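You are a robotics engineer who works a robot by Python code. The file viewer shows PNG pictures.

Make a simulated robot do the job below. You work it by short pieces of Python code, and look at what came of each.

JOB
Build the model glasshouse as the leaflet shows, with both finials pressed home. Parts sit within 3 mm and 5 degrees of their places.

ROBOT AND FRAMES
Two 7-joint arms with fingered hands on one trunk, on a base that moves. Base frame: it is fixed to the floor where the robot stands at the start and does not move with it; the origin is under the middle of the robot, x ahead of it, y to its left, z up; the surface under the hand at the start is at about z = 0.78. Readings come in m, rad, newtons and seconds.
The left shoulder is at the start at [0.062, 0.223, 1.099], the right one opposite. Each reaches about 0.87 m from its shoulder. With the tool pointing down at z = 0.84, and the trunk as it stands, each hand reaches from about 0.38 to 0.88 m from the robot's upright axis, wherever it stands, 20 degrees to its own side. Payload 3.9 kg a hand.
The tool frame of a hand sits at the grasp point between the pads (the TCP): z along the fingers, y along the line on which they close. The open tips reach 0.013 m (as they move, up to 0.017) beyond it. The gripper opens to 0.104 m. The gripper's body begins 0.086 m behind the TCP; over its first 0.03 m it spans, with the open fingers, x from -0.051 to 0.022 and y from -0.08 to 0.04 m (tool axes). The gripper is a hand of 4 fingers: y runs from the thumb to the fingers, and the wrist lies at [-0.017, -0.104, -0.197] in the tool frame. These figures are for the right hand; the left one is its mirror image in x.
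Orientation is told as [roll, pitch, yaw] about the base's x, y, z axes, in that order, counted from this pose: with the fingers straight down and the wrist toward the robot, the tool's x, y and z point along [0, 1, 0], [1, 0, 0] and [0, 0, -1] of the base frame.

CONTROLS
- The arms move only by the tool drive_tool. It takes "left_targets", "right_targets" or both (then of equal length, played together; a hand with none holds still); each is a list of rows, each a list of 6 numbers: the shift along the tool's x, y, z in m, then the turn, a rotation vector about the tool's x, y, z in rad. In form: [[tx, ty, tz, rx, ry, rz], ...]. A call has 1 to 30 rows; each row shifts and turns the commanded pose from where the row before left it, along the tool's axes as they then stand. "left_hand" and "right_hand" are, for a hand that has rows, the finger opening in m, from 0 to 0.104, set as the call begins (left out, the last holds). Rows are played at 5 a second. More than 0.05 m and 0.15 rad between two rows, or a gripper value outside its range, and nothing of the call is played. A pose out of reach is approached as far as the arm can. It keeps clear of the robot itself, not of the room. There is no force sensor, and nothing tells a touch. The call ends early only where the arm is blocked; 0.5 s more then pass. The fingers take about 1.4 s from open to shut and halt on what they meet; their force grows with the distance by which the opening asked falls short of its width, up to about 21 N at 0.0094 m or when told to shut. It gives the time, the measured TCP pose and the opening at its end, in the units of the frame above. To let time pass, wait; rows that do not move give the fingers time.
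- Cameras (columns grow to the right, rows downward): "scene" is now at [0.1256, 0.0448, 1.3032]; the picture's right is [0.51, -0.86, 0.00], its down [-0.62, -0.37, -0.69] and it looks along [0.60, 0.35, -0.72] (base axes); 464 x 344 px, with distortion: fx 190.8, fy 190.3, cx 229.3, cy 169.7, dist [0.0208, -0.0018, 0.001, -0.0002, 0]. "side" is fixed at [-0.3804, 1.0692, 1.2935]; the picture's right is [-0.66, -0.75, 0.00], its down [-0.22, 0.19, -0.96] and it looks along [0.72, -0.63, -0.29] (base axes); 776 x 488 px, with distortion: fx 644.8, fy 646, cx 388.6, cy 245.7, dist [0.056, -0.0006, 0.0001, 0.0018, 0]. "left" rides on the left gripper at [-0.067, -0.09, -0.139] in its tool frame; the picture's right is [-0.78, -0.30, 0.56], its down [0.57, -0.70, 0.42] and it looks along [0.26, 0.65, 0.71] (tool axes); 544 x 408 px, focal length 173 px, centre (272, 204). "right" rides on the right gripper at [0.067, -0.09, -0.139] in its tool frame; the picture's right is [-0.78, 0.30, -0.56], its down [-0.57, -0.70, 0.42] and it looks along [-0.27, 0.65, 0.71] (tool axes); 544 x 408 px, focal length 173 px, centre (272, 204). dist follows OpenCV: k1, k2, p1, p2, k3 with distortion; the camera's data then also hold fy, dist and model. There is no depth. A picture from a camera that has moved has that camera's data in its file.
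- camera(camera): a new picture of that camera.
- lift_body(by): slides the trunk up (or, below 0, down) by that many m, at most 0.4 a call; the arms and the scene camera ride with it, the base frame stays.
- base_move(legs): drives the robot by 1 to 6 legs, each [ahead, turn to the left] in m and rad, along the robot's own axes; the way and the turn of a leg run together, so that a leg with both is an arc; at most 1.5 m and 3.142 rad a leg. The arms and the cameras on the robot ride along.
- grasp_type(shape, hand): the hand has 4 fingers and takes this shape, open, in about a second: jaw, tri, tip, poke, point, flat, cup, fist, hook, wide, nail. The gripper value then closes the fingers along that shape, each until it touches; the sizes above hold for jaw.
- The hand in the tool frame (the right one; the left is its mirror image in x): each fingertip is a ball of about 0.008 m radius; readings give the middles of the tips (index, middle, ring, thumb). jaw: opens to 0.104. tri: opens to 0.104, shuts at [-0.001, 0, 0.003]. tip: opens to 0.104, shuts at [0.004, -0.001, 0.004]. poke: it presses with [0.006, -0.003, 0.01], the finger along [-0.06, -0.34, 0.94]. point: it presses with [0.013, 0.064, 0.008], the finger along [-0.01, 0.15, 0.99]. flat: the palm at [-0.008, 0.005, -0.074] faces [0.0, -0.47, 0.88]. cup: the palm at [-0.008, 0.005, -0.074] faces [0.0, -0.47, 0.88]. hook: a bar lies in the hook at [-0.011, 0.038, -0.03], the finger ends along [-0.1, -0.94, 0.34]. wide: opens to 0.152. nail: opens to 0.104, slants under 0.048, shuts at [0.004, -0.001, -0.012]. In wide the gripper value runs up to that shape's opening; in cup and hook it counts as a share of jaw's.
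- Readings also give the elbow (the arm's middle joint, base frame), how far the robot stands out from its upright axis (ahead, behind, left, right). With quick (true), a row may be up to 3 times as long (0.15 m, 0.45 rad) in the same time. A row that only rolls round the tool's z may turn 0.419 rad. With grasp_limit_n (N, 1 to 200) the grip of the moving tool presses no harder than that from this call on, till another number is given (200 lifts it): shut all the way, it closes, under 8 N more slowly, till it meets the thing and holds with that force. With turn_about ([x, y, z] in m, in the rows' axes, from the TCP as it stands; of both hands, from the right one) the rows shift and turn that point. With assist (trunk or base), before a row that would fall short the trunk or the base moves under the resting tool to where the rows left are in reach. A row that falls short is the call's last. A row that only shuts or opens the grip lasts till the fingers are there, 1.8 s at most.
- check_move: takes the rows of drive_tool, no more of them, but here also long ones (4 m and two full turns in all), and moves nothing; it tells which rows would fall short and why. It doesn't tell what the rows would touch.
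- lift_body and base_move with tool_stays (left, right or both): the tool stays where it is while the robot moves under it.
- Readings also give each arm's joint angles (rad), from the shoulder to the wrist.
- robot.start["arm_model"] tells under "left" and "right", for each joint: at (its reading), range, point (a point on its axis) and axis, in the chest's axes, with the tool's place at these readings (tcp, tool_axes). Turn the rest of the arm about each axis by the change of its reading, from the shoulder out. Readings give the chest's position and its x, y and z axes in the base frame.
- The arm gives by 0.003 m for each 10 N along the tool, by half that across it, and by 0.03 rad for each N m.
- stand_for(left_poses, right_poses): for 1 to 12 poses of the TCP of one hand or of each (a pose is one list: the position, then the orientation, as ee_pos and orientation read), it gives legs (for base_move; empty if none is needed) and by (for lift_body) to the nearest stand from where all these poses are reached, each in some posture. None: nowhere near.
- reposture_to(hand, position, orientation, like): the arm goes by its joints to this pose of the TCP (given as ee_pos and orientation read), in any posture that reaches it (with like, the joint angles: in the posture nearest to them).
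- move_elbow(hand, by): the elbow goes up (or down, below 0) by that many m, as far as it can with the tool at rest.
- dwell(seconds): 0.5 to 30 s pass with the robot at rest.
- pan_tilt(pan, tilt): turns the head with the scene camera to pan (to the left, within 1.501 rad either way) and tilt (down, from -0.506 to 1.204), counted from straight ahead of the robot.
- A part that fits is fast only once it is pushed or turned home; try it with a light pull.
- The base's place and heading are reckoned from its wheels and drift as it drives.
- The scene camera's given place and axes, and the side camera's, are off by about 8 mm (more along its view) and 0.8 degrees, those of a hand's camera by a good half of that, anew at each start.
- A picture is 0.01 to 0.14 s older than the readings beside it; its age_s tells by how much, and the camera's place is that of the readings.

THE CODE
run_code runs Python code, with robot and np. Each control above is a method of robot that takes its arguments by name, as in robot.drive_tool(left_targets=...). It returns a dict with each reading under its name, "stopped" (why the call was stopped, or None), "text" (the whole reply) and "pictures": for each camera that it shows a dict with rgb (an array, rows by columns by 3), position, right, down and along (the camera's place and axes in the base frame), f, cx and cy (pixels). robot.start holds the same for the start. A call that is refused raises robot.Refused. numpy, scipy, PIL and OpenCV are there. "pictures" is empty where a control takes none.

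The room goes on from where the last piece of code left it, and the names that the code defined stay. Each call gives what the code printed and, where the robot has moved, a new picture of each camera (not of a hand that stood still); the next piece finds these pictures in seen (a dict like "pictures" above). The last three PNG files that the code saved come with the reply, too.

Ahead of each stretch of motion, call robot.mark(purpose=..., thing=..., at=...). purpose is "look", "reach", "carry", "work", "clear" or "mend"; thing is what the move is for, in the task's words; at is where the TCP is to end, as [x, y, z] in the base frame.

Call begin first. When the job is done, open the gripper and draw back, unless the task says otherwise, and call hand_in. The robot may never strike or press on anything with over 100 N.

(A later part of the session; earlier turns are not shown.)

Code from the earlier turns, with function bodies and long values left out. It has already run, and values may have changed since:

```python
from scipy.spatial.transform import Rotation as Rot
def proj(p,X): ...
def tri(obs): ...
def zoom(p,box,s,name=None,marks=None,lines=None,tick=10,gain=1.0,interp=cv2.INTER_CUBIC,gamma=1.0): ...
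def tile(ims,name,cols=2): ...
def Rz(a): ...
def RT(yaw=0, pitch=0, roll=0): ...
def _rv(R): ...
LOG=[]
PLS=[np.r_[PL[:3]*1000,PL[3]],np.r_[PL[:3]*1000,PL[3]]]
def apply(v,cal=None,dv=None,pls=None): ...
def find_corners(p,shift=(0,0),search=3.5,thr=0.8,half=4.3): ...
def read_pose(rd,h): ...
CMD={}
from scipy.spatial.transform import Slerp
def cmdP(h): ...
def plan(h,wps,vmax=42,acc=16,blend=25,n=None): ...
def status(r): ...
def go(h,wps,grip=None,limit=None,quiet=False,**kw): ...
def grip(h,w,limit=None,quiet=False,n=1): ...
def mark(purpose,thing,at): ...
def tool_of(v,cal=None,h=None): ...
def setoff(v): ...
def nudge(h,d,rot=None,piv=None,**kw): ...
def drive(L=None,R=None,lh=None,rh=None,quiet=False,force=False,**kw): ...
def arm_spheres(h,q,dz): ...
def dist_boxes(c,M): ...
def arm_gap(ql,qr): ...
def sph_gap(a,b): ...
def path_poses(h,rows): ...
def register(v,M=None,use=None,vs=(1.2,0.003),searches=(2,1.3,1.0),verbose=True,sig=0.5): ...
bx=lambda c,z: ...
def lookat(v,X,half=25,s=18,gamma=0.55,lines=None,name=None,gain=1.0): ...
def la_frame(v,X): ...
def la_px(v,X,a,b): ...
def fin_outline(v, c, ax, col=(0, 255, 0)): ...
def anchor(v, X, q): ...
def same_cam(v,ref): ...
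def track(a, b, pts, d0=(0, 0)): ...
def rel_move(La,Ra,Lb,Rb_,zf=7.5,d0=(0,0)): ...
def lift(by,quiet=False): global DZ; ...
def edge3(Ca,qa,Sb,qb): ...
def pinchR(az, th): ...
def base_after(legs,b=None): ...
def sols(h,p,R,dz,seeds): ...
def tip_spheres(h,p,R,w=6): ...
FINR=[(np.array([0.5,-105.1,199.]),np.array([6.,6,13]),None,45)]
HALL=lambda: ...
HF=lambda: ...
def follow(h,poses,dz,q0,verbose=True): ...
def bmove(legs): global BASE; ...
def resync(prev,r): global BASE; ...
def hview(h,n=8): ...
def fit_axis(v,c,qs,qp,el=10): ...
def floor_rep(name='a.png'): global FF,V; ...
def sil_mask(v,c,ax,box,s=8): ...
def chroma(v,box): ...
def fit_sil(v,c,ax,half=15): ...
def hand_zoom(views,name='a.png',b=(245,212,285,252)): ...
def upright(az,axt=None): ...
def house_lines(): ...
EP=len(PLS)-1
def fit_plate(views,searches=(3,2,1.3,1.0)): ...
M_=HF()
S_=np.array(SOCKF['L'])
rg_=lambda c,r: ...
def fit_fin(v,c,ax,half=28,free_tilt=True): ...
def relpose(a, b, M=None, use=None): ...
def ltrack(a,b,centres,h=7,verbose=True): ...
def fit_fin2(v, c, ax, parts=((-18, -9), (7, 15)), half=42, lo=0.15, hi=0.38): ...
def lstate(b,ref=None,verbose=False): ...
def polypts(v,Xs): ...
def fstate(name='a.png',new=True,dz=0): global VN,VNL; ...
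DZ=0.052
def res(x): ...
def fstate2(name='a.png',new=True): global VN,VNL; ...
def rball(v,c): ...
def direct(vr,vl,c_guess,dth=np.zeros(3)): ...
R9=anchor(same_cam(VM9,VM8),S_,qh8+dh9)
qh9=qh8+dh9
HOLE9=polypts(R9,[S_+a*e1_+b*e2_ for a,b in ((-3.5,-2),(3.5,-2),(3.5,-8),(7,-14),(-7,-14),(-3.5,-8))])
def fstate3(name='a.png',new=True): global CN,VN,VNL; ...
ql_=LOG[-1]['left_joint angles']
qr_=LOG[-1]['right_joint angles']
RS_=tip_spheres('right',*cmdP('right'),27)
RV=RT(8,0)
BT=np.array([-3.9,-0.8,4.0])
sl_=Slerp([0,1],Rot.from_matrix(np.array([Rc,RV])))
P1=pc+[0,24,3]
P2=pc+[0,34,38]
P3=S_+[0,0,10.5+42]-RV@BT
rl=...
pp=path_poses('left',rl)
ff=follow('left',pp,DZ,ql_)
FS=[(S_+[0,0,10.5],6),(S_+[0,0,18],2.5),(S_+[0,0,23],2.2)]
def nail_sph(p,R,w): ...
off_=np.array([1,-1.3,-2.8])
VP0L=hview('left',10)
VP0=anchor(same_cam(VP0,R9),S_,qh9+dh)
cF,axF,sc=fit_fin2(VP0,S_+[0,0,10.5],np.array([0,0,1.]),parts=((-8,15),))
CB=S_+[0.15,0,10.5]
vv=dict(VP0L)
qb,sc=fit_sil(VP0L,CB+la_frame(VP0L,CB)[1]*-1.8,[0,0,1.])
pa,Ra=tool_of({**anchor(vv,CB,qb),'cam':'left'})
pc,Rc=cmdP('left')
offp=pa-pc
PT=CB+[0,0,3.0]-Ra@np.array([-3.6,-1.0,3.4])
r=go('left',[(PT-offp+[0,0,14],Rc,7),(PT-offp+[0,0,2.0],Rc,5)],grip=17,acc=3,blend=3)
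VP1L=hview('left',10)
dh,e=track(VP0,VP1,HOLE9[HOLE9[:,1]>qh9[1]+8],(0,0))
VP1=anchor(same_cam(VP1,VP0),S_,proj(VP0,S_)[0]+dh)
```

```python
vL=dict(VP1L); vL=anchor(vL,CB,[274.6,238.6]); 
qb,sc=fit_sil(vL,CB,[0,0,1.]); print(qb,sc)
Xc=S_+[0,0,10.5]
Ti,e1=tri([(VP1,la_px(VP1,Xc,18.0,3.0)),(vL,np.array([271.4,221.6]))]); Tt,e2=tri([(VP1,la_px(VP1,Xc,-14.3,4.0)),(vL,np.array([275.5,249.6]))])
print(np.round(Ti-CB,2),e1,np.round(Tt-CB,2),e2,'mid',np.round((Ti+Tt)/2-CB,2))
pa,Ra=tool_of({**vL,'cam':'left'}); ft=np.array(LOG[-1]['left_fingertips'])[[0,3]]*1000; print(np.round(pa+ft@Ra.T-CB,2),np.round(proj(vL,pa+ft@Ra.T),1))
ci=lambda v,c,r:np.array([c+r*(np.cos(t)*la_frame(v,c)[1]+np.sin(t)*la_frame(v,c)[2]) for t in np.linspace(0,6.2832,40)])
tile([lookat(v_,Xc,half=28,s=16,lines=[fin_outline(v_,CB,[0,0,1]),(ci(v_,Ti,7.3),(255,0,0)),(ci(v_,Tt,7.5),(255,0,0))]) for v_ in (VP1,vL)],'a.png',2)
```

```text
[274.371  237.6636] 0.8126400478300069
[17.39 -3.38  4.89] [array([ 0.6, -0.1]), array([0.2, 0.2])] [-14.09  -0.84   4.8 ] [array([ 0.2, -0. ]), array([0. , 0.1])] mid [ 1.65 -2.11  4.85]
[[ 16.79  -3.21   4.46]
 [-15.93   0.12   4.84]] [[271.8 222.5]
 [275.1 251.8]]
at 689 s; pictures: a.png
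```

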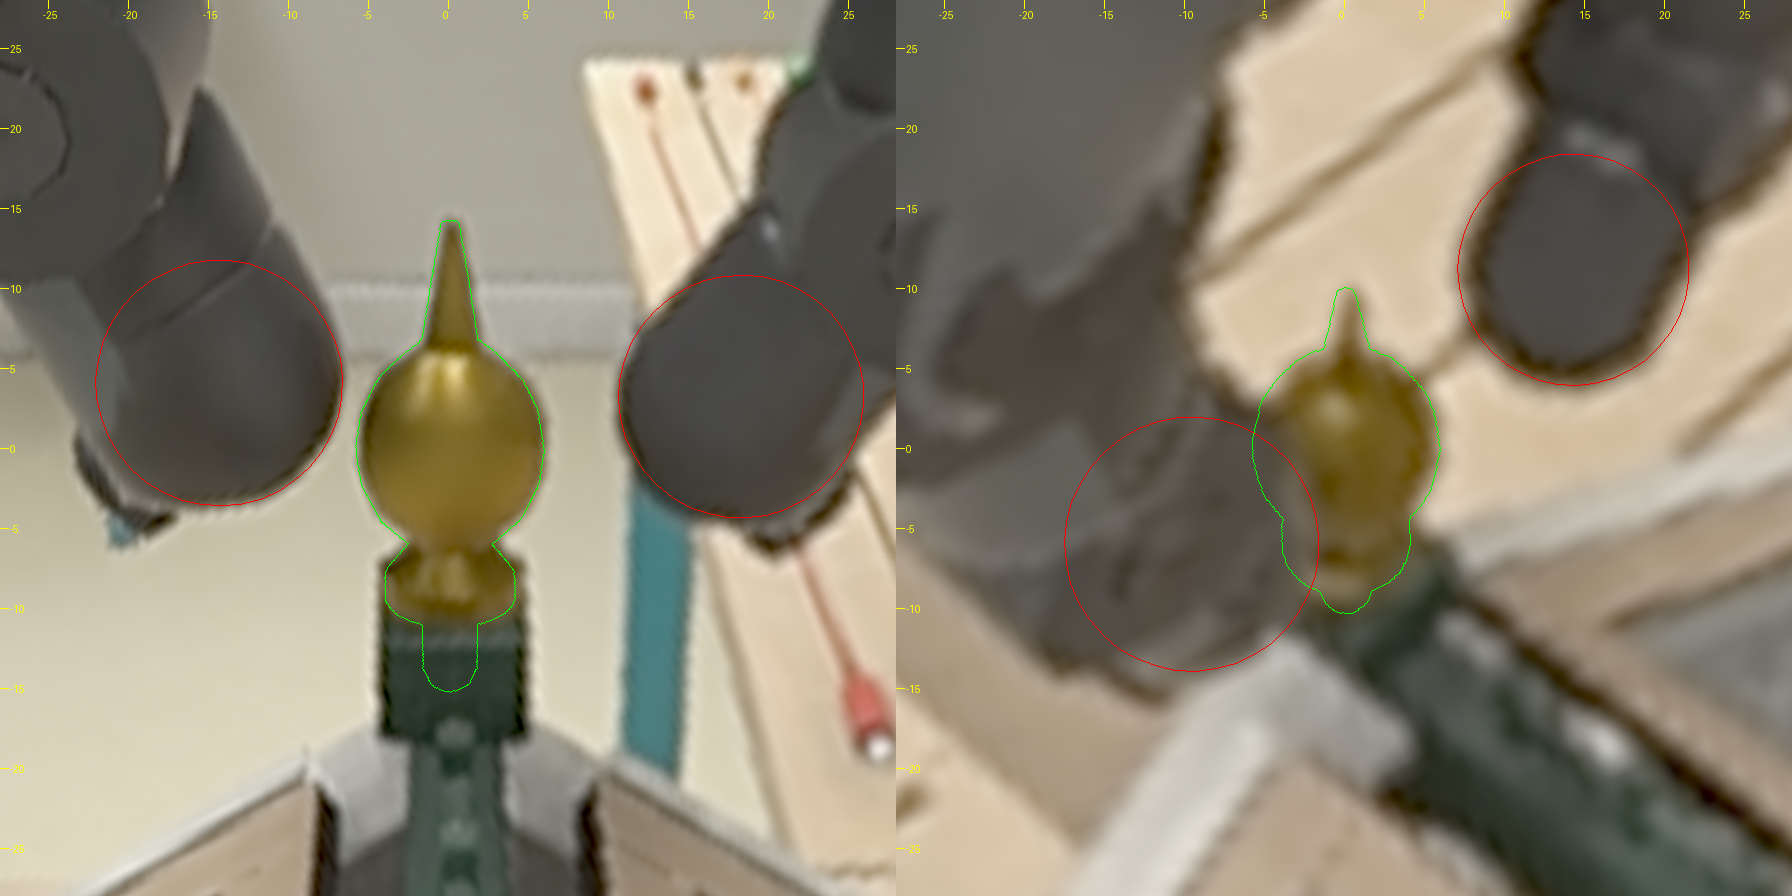

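```python
TIPR=[polypts(VP1,ci(VP1,Ti,9.5)),polypts(VP1,ci(VP1,Tt+[0.8,0,0],8.3))]
FINP=polypts(VP1,[Xc+a*la_frame(VP1,Xc)[1]+b*la_frame(VP1,Xc)[2] for a,b in ((-3,15),(3,15),(6.5,2),(5,-8),(-4,-8),(-4.5,2))])
BLKQ=polypts(VP1,[Xc+a*la_frame(VP1,Xc)[1]+b*la_frame(VP1,Xc)[2] for a,b in ((-6,-12.5),(7,-12.5),(6,-17),(3,-27),(-2,-27),(-5,-17))])
PANEQ=np.r_[polypts(VP1,[Xc+a*la_frame(VP1,Xc)[1]+b*la_frame(VP1,Xc)[2] for a,b in ((8,-17),(30,-28),(30,-40),(8,-40))]),polypts(VP1,[Xc+a*la_frame(VP1,Xc)[1]+b*la_frame(VP1,Xc)[2] for a,b in ((-7,-17),(-25,-26),(-25,-38),(-7,-38))])]
def px2mm(v,X,d): 
    J=np.array([la_px(v,X,1,0)-la_px(v,X,0,0),la_px(v,X,0,1)-la_px(v,X,0,0)]).T; return np.linalg.solve(J,d)
def pstate(ref=None,name='a.png',new=True):
    global VN,VNL
    ref=VP1 if ref is None else ref
    if new: VN=hview('right',12); VNL=hview('left',10)
    dp,e=track(ref,VN,PANEQ); VN=anchor(same_cam(VN,ref),S_-[0,0,18],proj(ref,S_-[0,0,18])[0]+dp); out={}
    for nm,pts,X in (('block',BLKQ,S_-[0,0,8]),('finial',FINP,CB)):
        d,e=track(ref,VN,pts,dp); out[nm]=px2mm(ref,X,d-(proj(VN,X)[0]-proj(ref,X)[0])); print(nm,np.round(out[nm],2),round(e,1),end=' | ')
    x=LOG[-1]; p_,R_=read_pose(x,'left'); print('panes px',np.round(dp,2),'read-cmd',np.round((p_-CMD['left'][0])@Rz(PLS[EP][3]),1),'width',x['left_grip_width'],np.round(np.array(x['left_fingertips'])[[0,3]]*1000,1).tolist())
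    tile([lookat(VN,Xc,half=26,s=17,lines=[fin_outline(VN,CB,[0,0,1]),bx(S_-[0,0.7,0],186.4)]),zoom(VNL,(248,212,300,264),17,tick=5,gamma=0.55)],name,2)
r=nudge('left',[-1.4,1.2,-1.7],vmax=1.5,acc=1.5,quiet=True)
pstate(); VP2,VP2L=VN,VNL
vL2=anchor(VP2L,CB,np.array([274.5,238.3])+track(VP1L,VP2L,np.array([[x,y] for x in range(266,281) for y in range(232,239)]))[0])
d_i=track(VP1,VP2,TIPR[0])[0]; d_t=track(VP1,VP2,TIPR[1])[0]
Ti2,_=tri([(VP2,proj(VP1,Ti)[0]+d_i),(vL2,np.array([271.4,221.6]))]); Tt2,_=tri([(VP2,proj(VP1,Tt)[0]+d_t),(vL2,np.array([275.4,250.2]))]); print(np.round(Ti2-CB,2),np.round(Tt2-CB,2),'mid',np.round((Ti2+Tt2)/2-CB,2))
```

```text
block [-0.06 -0.02] 6.5 | finial [0.01 0.09] 7.8 | panes px [0.18 0.32] read-cmd [-0.9 -0.7 -4.5] width 0.0167 [[-7.2, 16.3, 3.4], [0.0, -17.7, 3.3]]
[16.69 -0.57  3.33] [-16.31   1.88   3.44] mid [0.19 0.66 3.38]
at 690 s; pictures: scene, side, a.png
```

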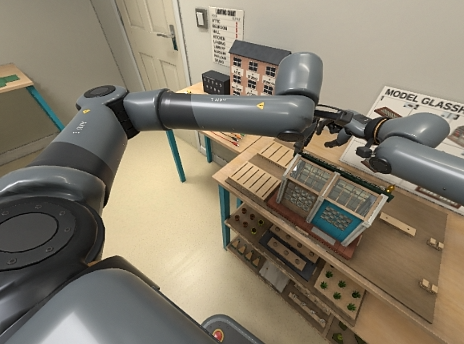

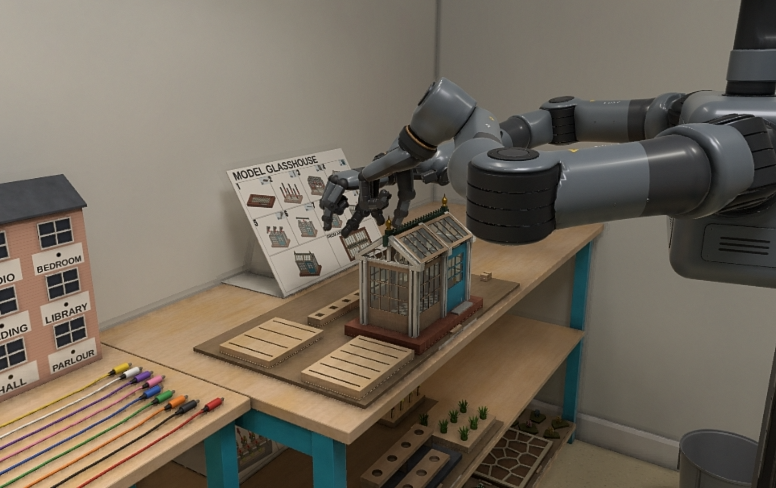

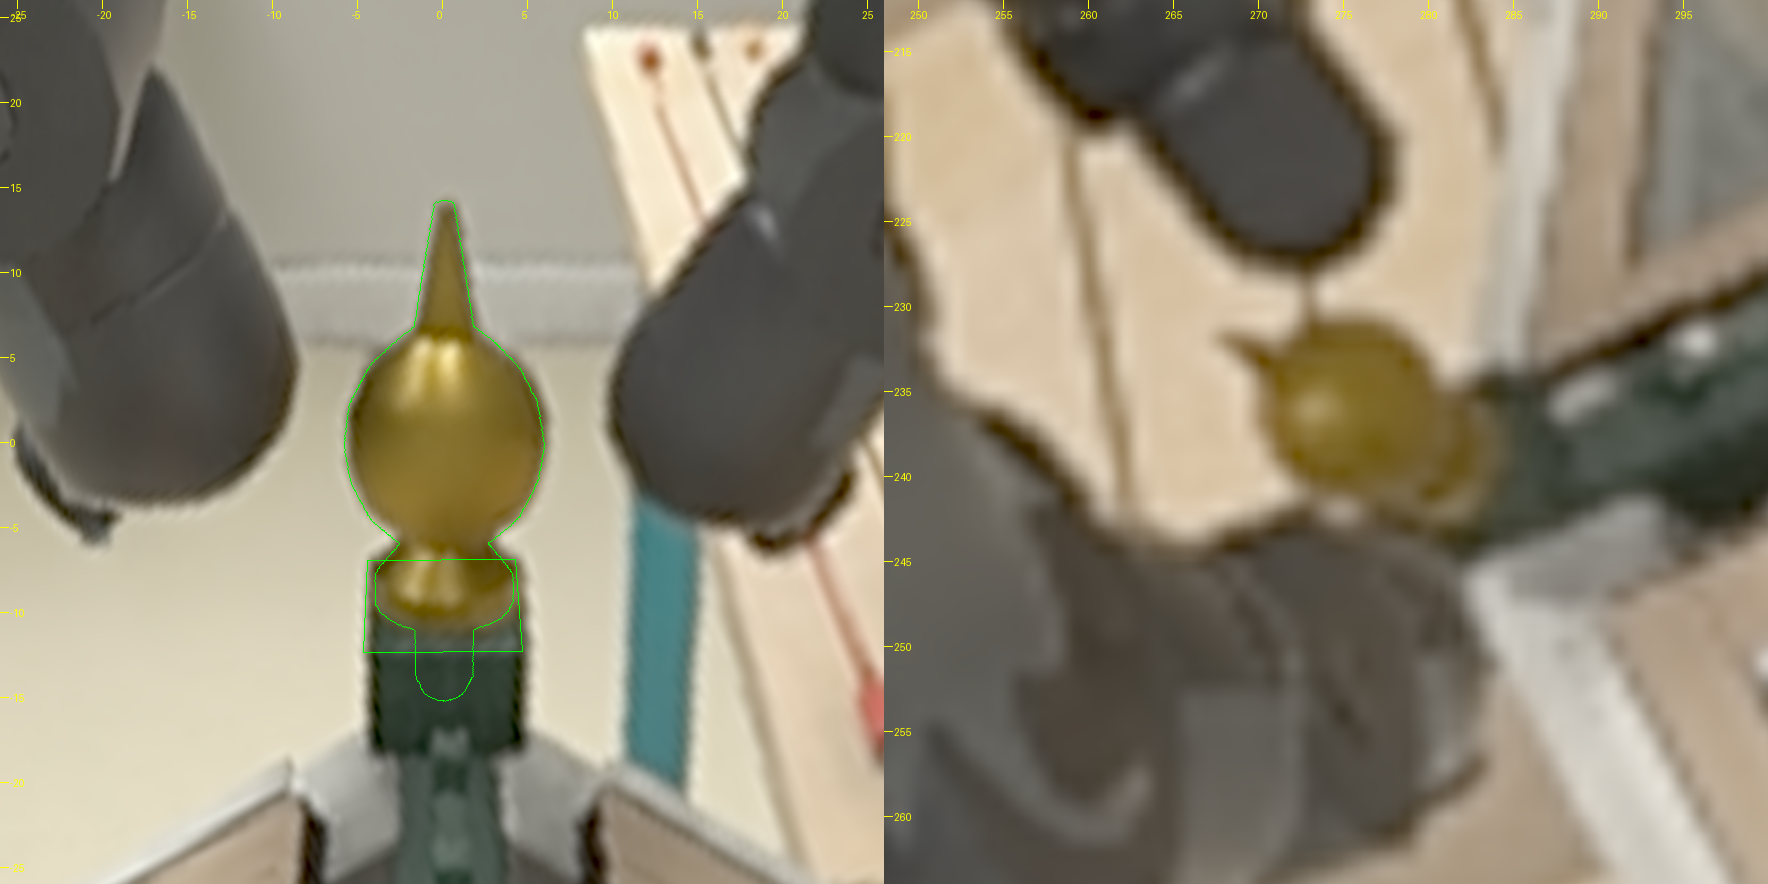

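```python
mark('work','left finial',PT)
r=grip('left',0,limit=7,quiet=True)
pstate(); VP3,VP3L=VN,VNL
```

```text
block [-0.3   0.11] 6.7 | finial [-1.17  0.14] 24.5 | panes px [1.62 0.53] read-cmd [-1.  -1.  -4.4] width 0.0036 [[-8.1, 10.3, 5.2], [0.6, -12.5, 3.0]]
at 691 s; pictures: scene, left, side, a.png
```

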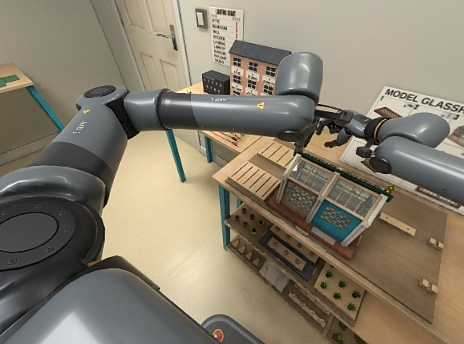

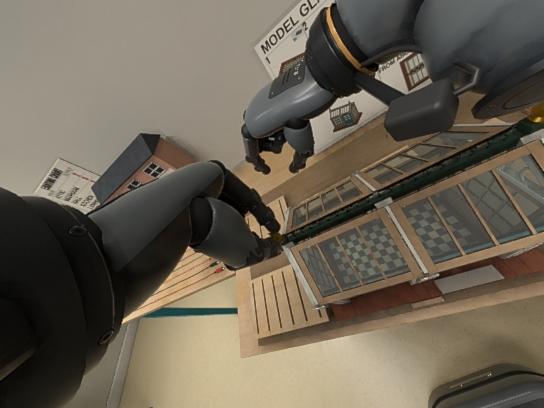

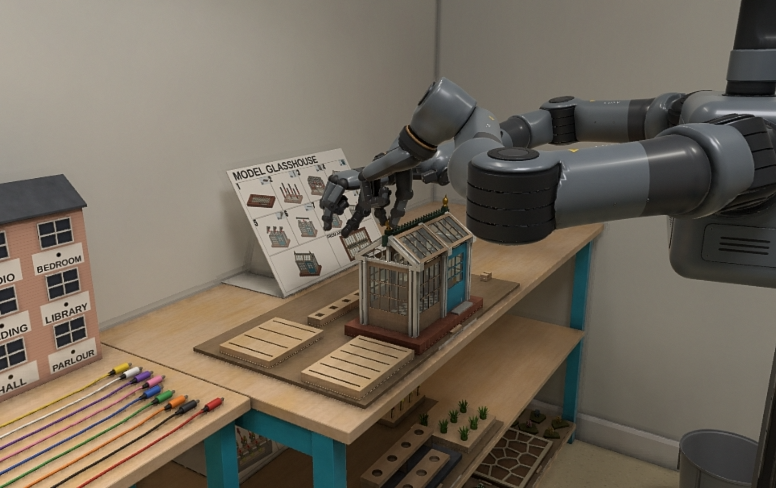

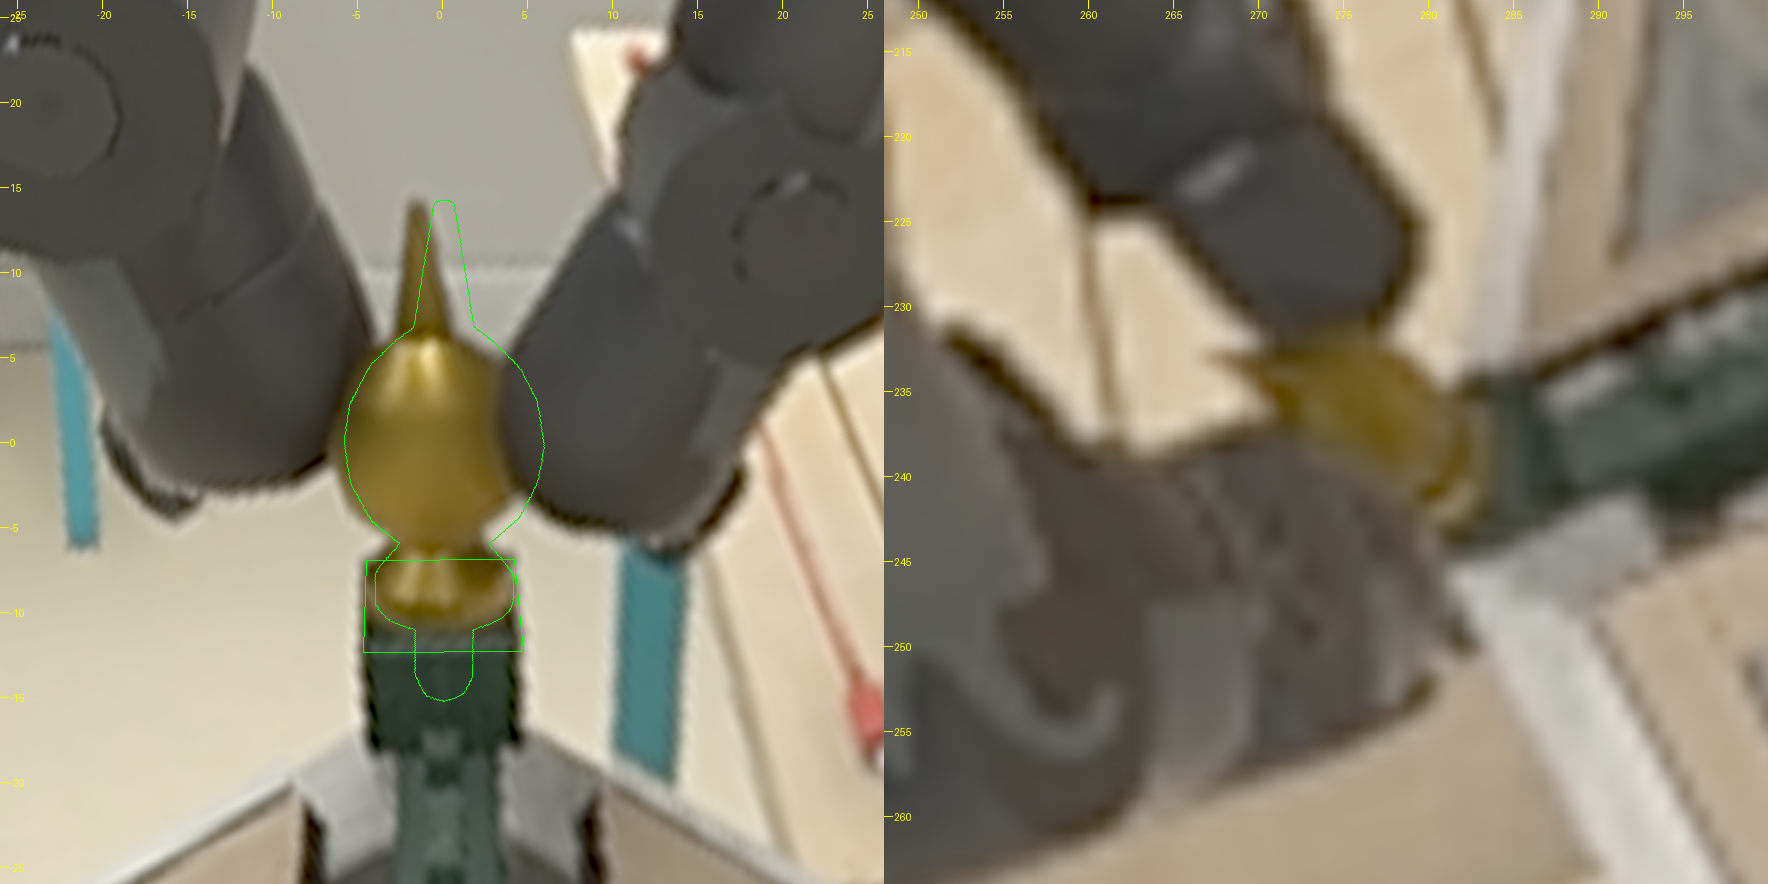

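```python
r=nudge('left',[0.8,0,-3.2],vmax=1.0,acc=1,quiet=True)
pstate(); VP4,VP4L=VN,VNL
```

```text
block [-0.24  0.17] 6.3 | finial [-1.04  0.07] 23.7 | panes px [2.65 1.05] read-cmd [-1.2 -0.7 -1.8] width 0.0045 [[-7.4, 8.8, 3.8], [0.6, -12.5, 3.0]]
at 692 s; pictures: scene, side, a.png
```

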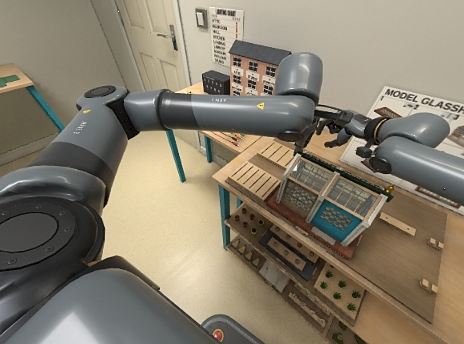

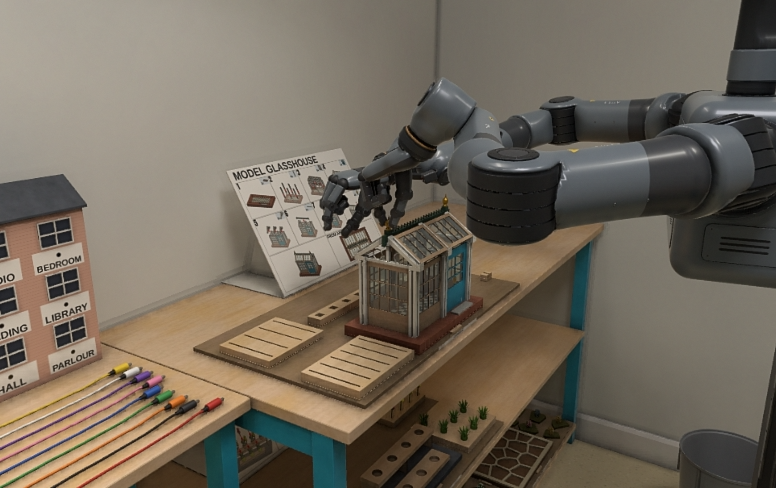

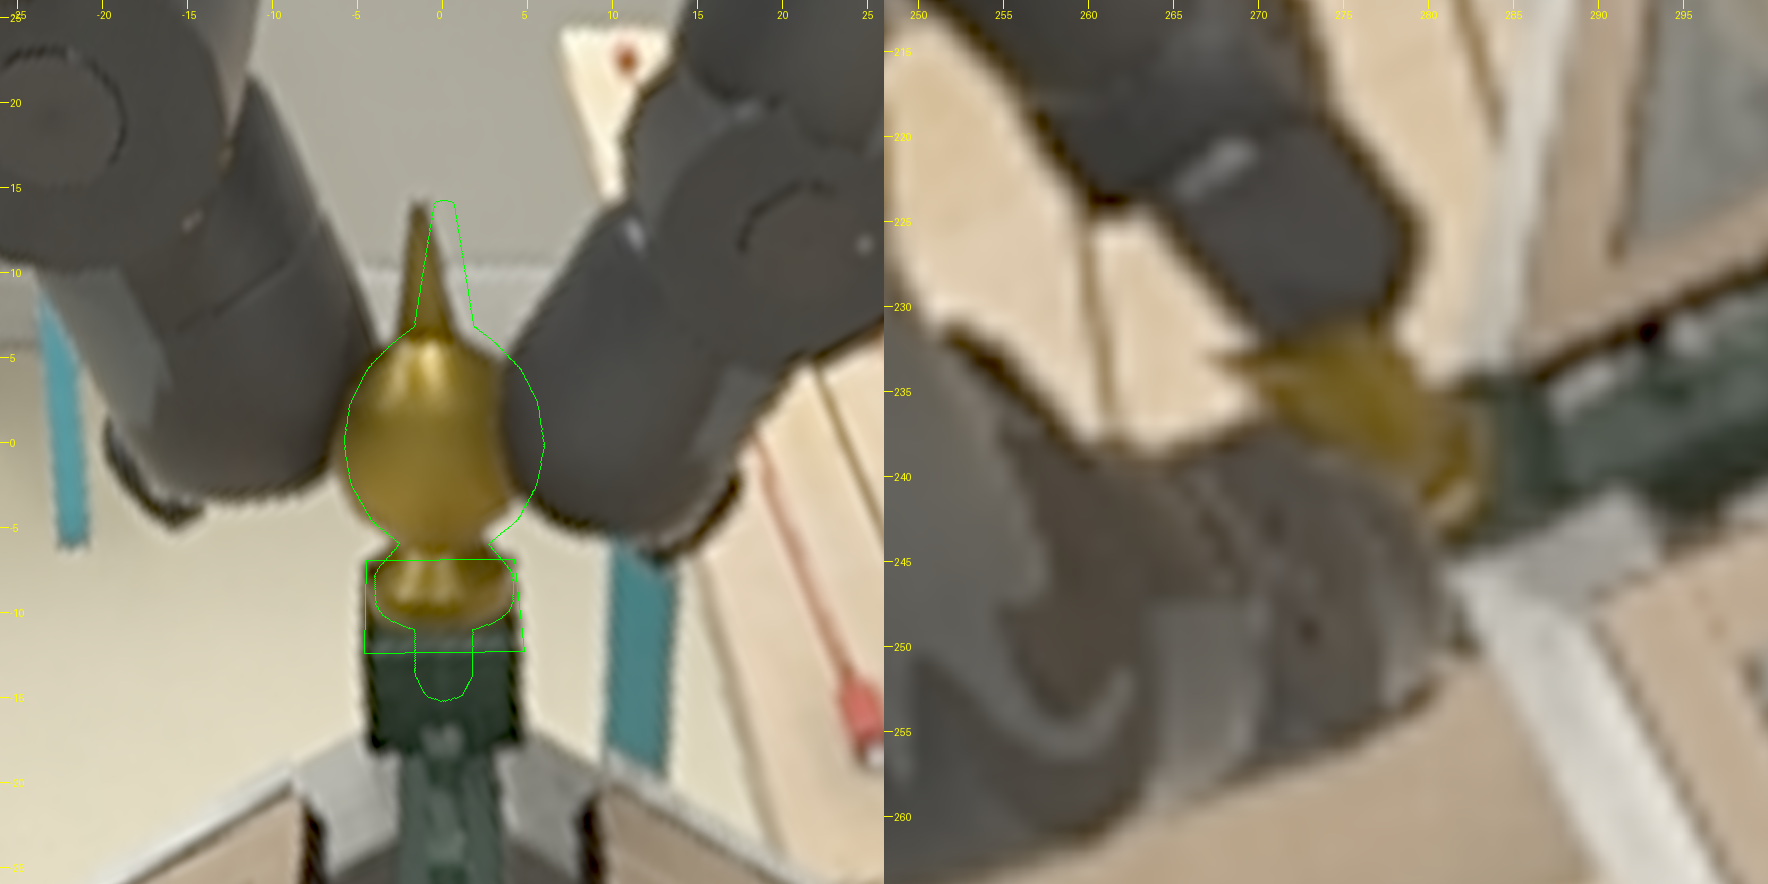

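```python
def tr_px(a,b,q,h=8): 
    return np.round(track(a,b,np.array([[q[0]+i,q[1]+j] for i in range(-h,h+1) for j in range(-h,h+1)]))[0],2)
for nm,q in (('rack',(222,262)),('holder',(212,298)),('holder2',(213,330)),('leaflet',(365,345)),('dollhouse',(290,165)),('far eave L',(198,232)),('pane mid',(165,272)),('mid eave',(215,382)),('truss top',(140,182)),('ridge near',(75,290))):
    print(nm,tr_px(VP2,VP3,q),tr_px(VP2,VP4,q))
print('left cam')
for nm,q in (('rack',(290,325)),('mat',(248,352)),('eave L',(318,308)),('eave M',(424,278)),('truss mid',(385,208)),('step',(490,280)),('truss top',(292,247))):
    print(nm,tr_px(VP2L,VP3L,q,6),tr_px(VP2L,VP4L,q,6))
```

```text
rack [ 0.32 -0.01] [ 0.07 -0.01]
holder [ 0.01 -0.07] [ 0.08 -0.05]
holder2 [ 0.   -0.11] [ 0.18 -0.12]
leaflet [-0.12 -0.1 ] [-0.16 -0.1 ]
dollhouse [-0.04  0.07] [-0.04  0.07]
far eave L [0.65 0.05] [1.13 0.05]
pane mid [ 0.77 -0.72] [ 1.32 -0.89]
mid eave [-0.12 -1.05] [ 0.41 -1.45]
truss top [ 1.3  -0.26] [2.3  0.05]
ridge near [-1.05 -1.66] [ 1.83 -2.87]
left cam
rack [-0.11 -0.12] [-0.05  0.4 ]
mat [-0.37 -0.08] [0.06 0.32]
eave L [-0.4  -0.73] [-0.36 -0.59]
eave M [-0.78  0.21] [-0.35  0.52]
truss mid [-0.95  0.42] [-0.51  0.49]
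step [-0.05 -0.02] [1.99 0.18]
truss top [-0.81 -0.13] [-0.84 -0.14]
at 692 s; pictures: none, as the robot has not moved
```

```python
r=nudge('left',[0.2,0,-2.8],vmax=1.0,acc=1,quiet=True)
pstate(); VP5,VP5L=VN,VNL
print([ (nm,tr_px(VP2,VP5,q).tolist()) for nm,q in (('holder',(212,298)),('far eave L',(198,232)),('truss top',(140,182)))])
```

```text
block [-0.32 -0.03] 7.4 | finial [-1.11  0.  ] 23.2 | panes px [3.02 2.34] read-cmd [-1.9 -0.3  0.3] width 0.0047 [[-7.4, 8.8, 3.8], [0.6, -12.5, 3.0]]
[('holder', [0.15, 0.04]), ('far eave L', [1.18, 0.69]), ('truss top', [2.53, 1.19])]
at 694 s; pictures: scene, side, a.png
```

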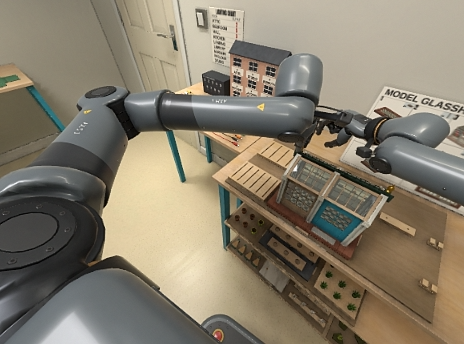

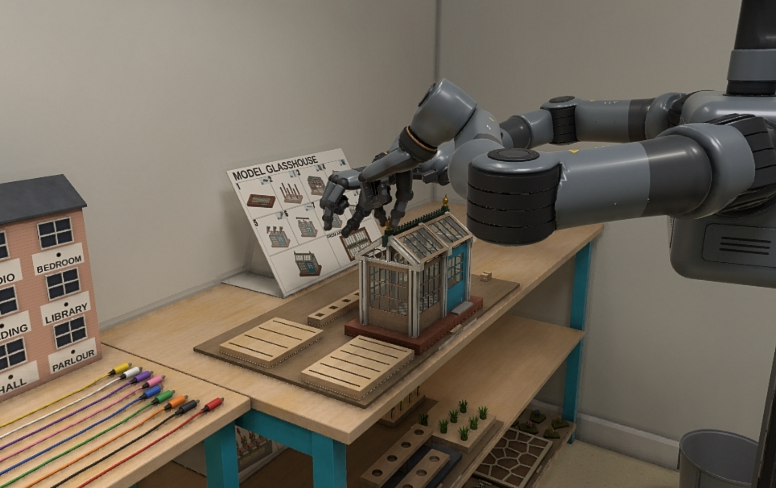

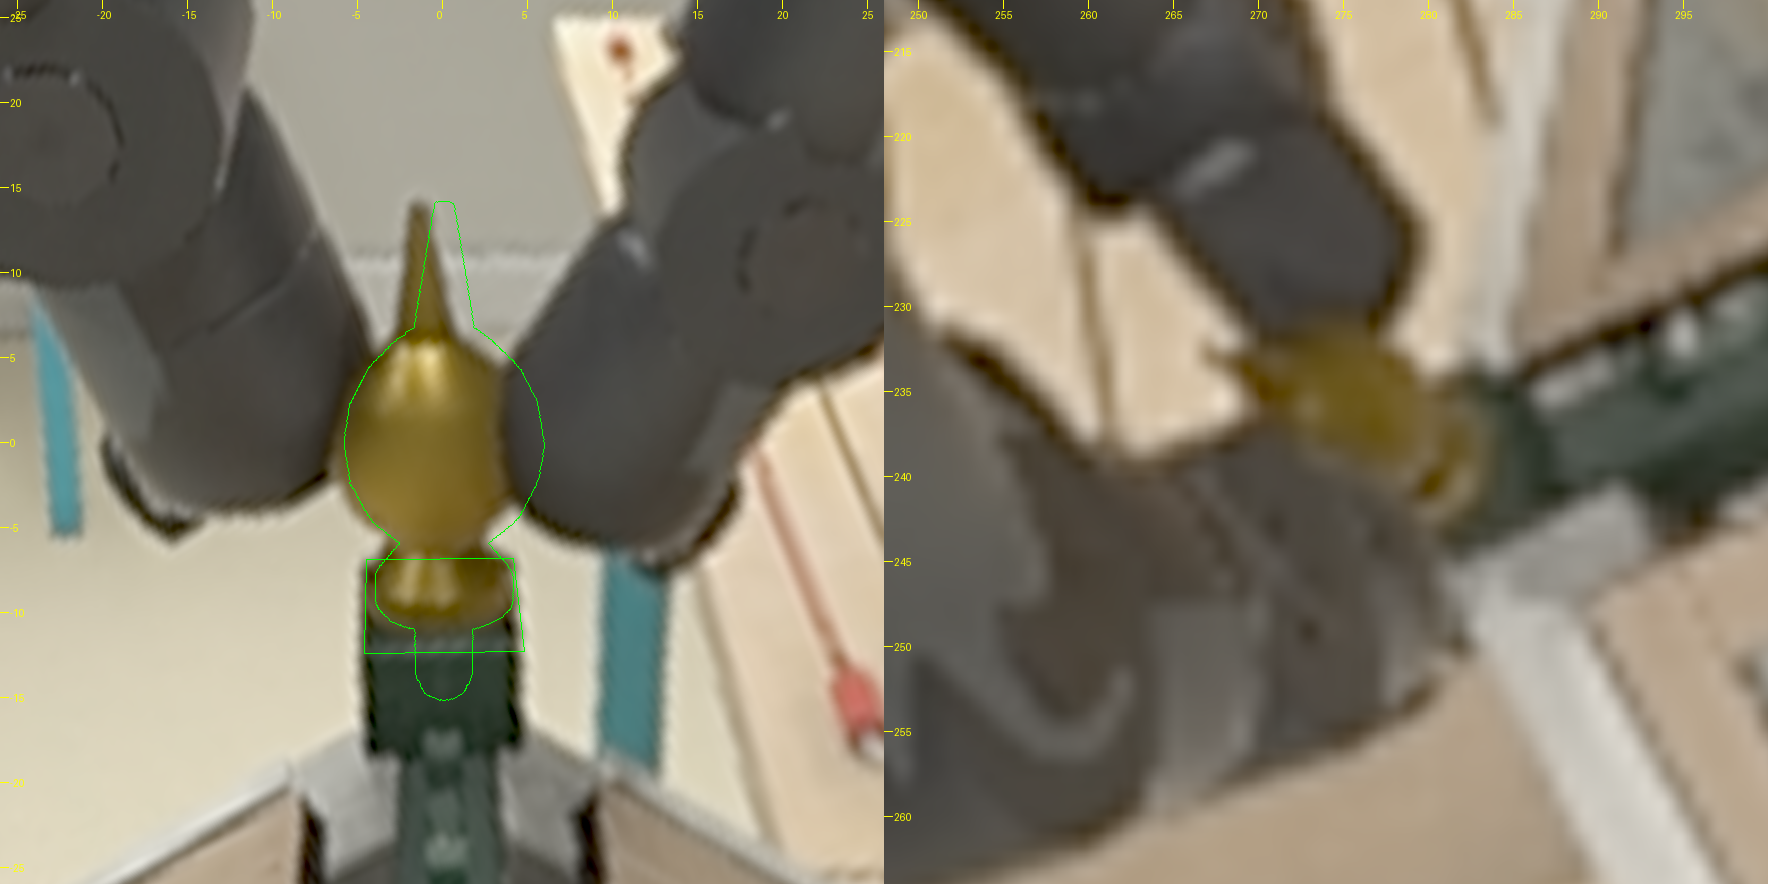

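```python
r=nudge('left',[-0.7,0,7.2],vmax=2.0,acc=1.5,quiet=True)
pstate(); VP6,VP6L=VN,VNL
print([ (nm,tr_px(VP2,VP6,q).tolist()) for nm,q in (('holder',(212,298)),('far eave L',(198,232)),('truss top',(140,182)))])
```

```text
block [-0.48  1.61] 11.9 | finial [-1.58  1.68] 26.6 | panes px [2.36 1.19] read-cmd [-0.2 -0.6 -4.1] width 0.0047 [[-7.4, 8.8, 3.8], [0.2, -12.7, 3.5]]
[('holder', [-0.05, -0.04]), ('far eave L', [1.08, 0.32]), ('truss top', [2.08, 0.36])]
at 695 s; pictures: scene, left, side, a.png
```

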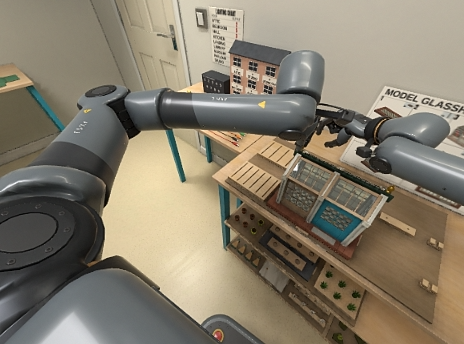

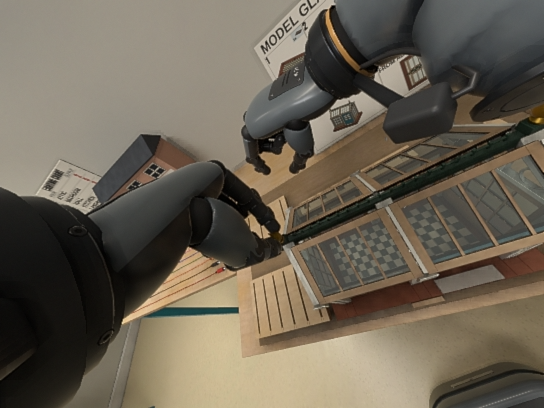

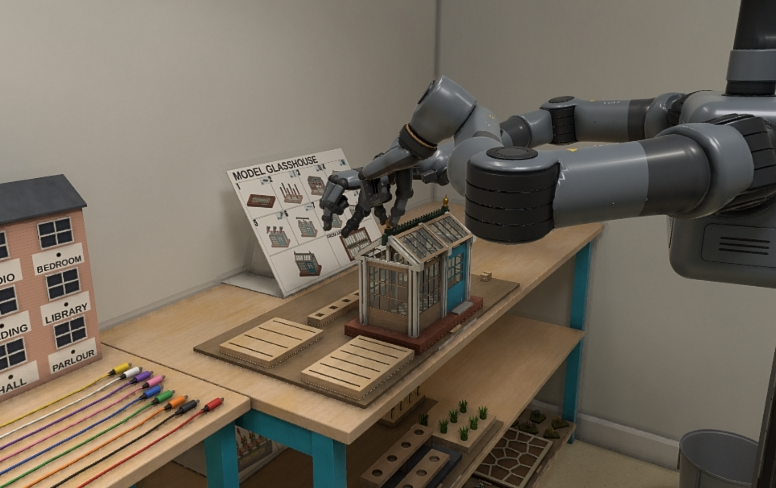

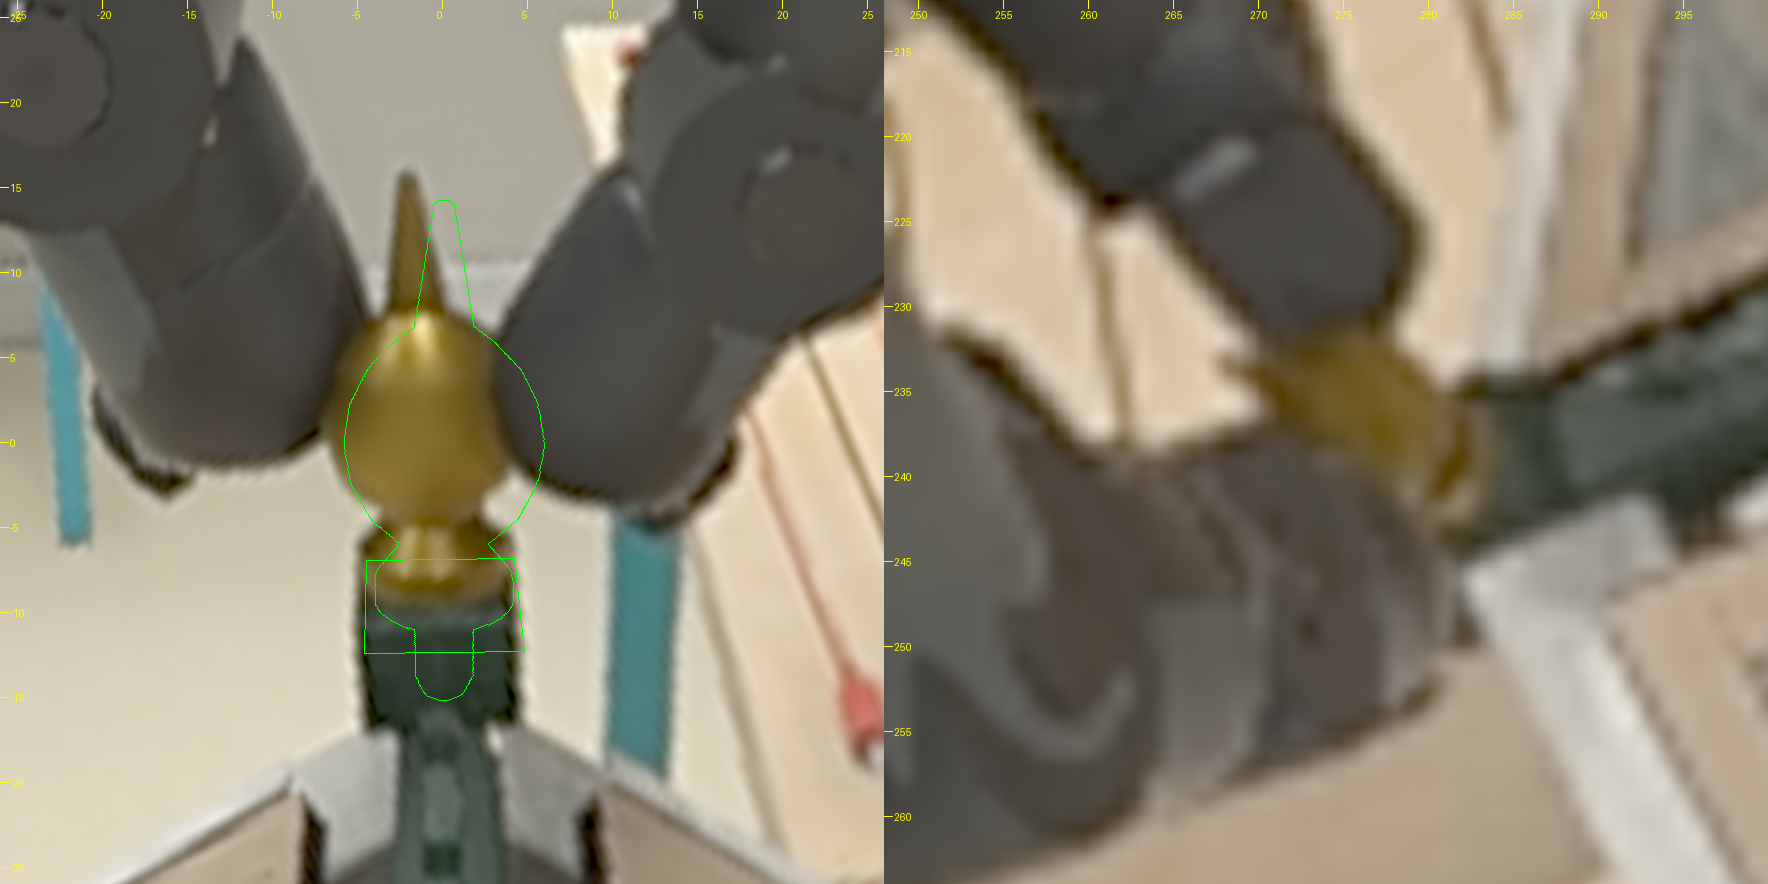

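```python
r=nudge('left',[-1.1,0,-2.9],vmax=1.2,acc=1,quiet=True)
pstate(); VP7,VP7L=VN,VNL
print([ (nm,tr_px(VP2,VP7,q).tolist()) for nm,q in (('holder',(212,298)),('far eave L',(198,232)),('truss top',(140,182)),('mid eave',(215,382)))])
```

```text
block [-0.65 -0.01] 11.9 | finial [-1.97  0.24] 27.9 | panes px [0.2  0.85] read-cmd [-0.6 -0.8 -3. ] width 0.0047 [[-7.4, 8.8, 3.8], [0.2, -12.7, 3.5]]
[('holder', [-0.03, -0.04]), ('far eave L', [0.06, 0.39]), ('truss top', [0.02, 0.33]), ('mid eave', [0.14, 0.63])]
at 696 s; pictures: scene, side, a.png
```

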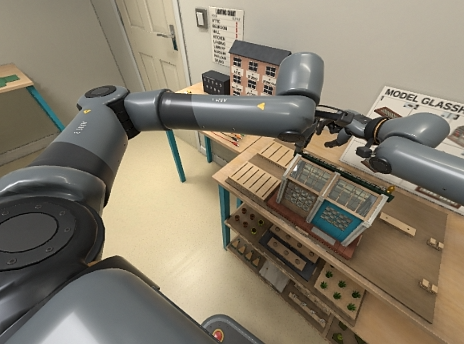

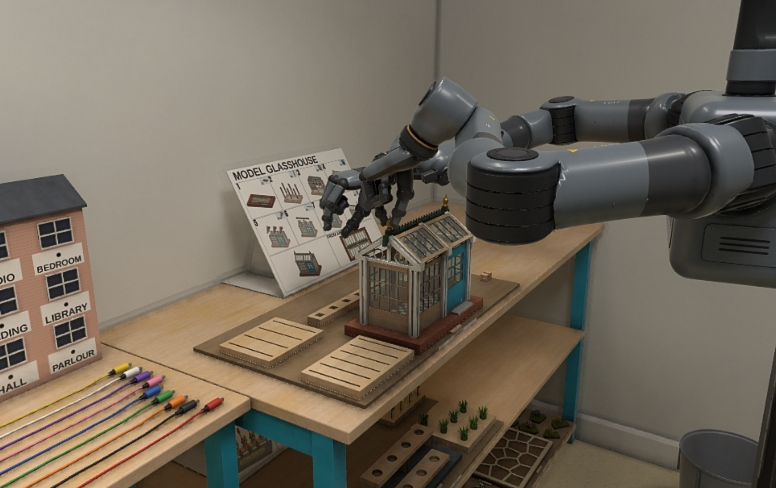

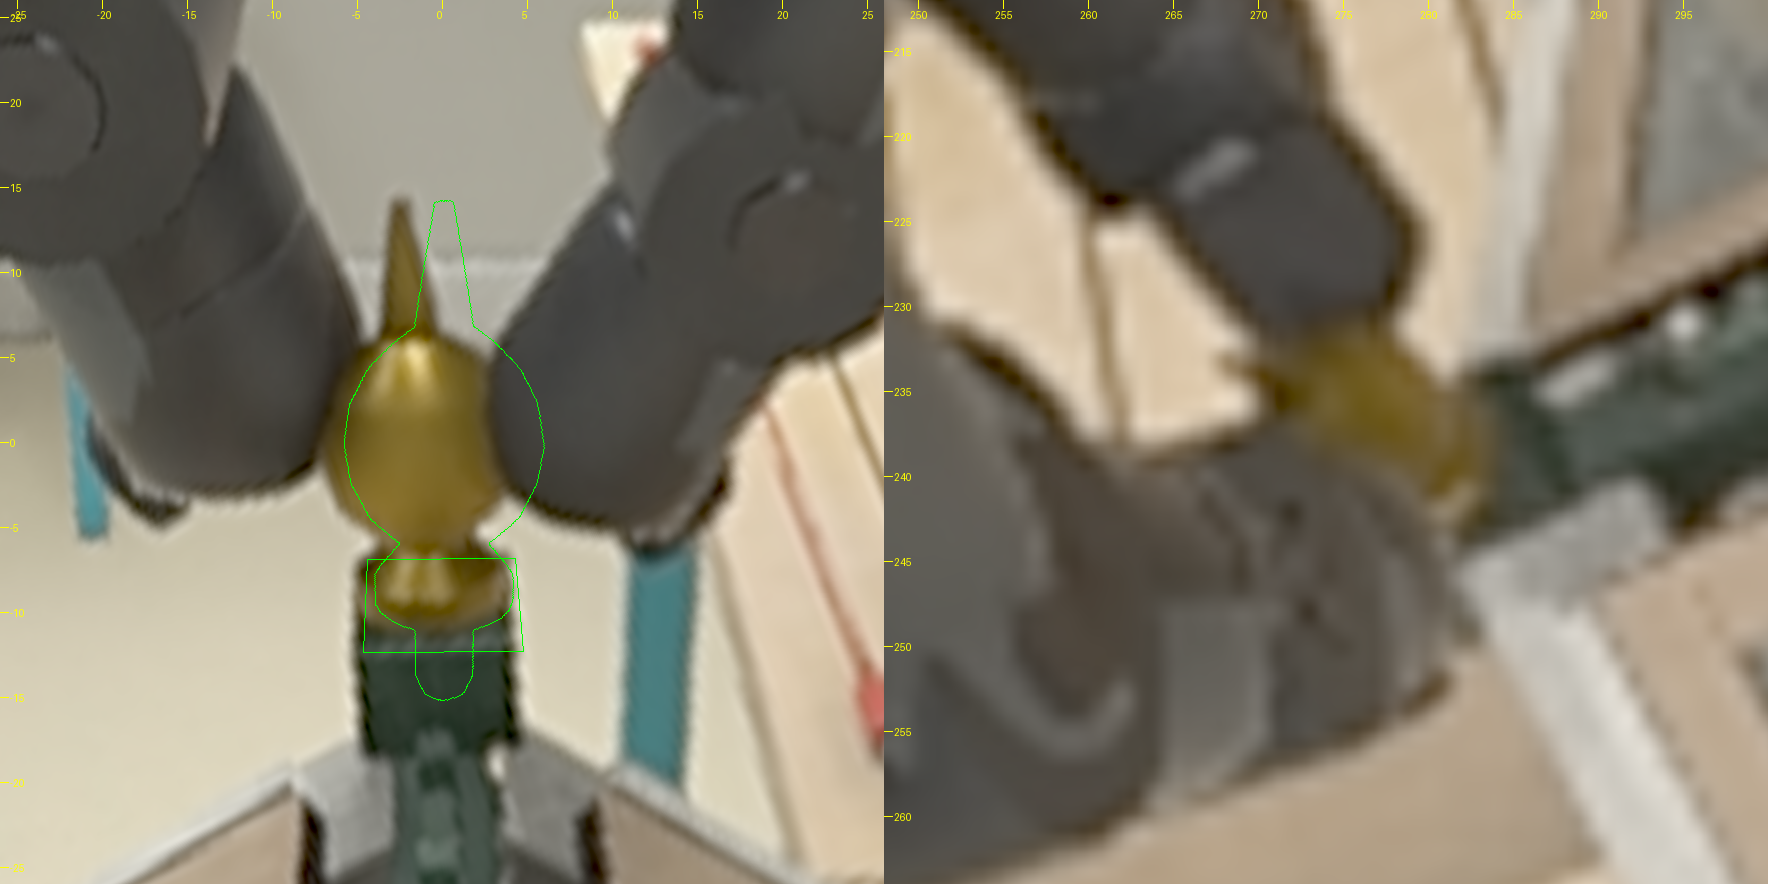

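```python
mark('clear','left finial',PT+[0,0,80])
r=grip('left',26,quiet=True,n=2)
pstate(); VP8,VP8L=VN,VNL
print([ (nm,tr_px(VP2,VP8,q).tolist()) for nm,q in (('holder',(212,298)),('far eave L',(198,232)),('truss top',(140,182)),('mid eave',(215,382)))])
c_,a_,sc=fit_fin2(VP8,CB,np.array([0,0,1.]),parts=((-8,15),)); print(np.round(c_,2),np.round(np.degrees(a_[:2]),1),sc)
```

```text
block [ 0.6  -0.03] 12.1 | finial [0.6  0.04] 9.8 | panes px [0.19 0.29] read-cmd [-0.5 -1.  -3.3] width 0.0262 [[-9.4, 19.7, 3.3], [0.6, -22.1, 3.2]]
[('holder', [-0.08, -0.06]), ('far eave L', [-0.0, 0.05]), ('truss top', [0.02, 0.04]), ('mid eave', [-0.13, -0.32])]
[  0.92 105.14 197.01] [ 0.3 -0. ] 0.9657000731939409
at 698 s; pictures: scene, left, side, a.png
```

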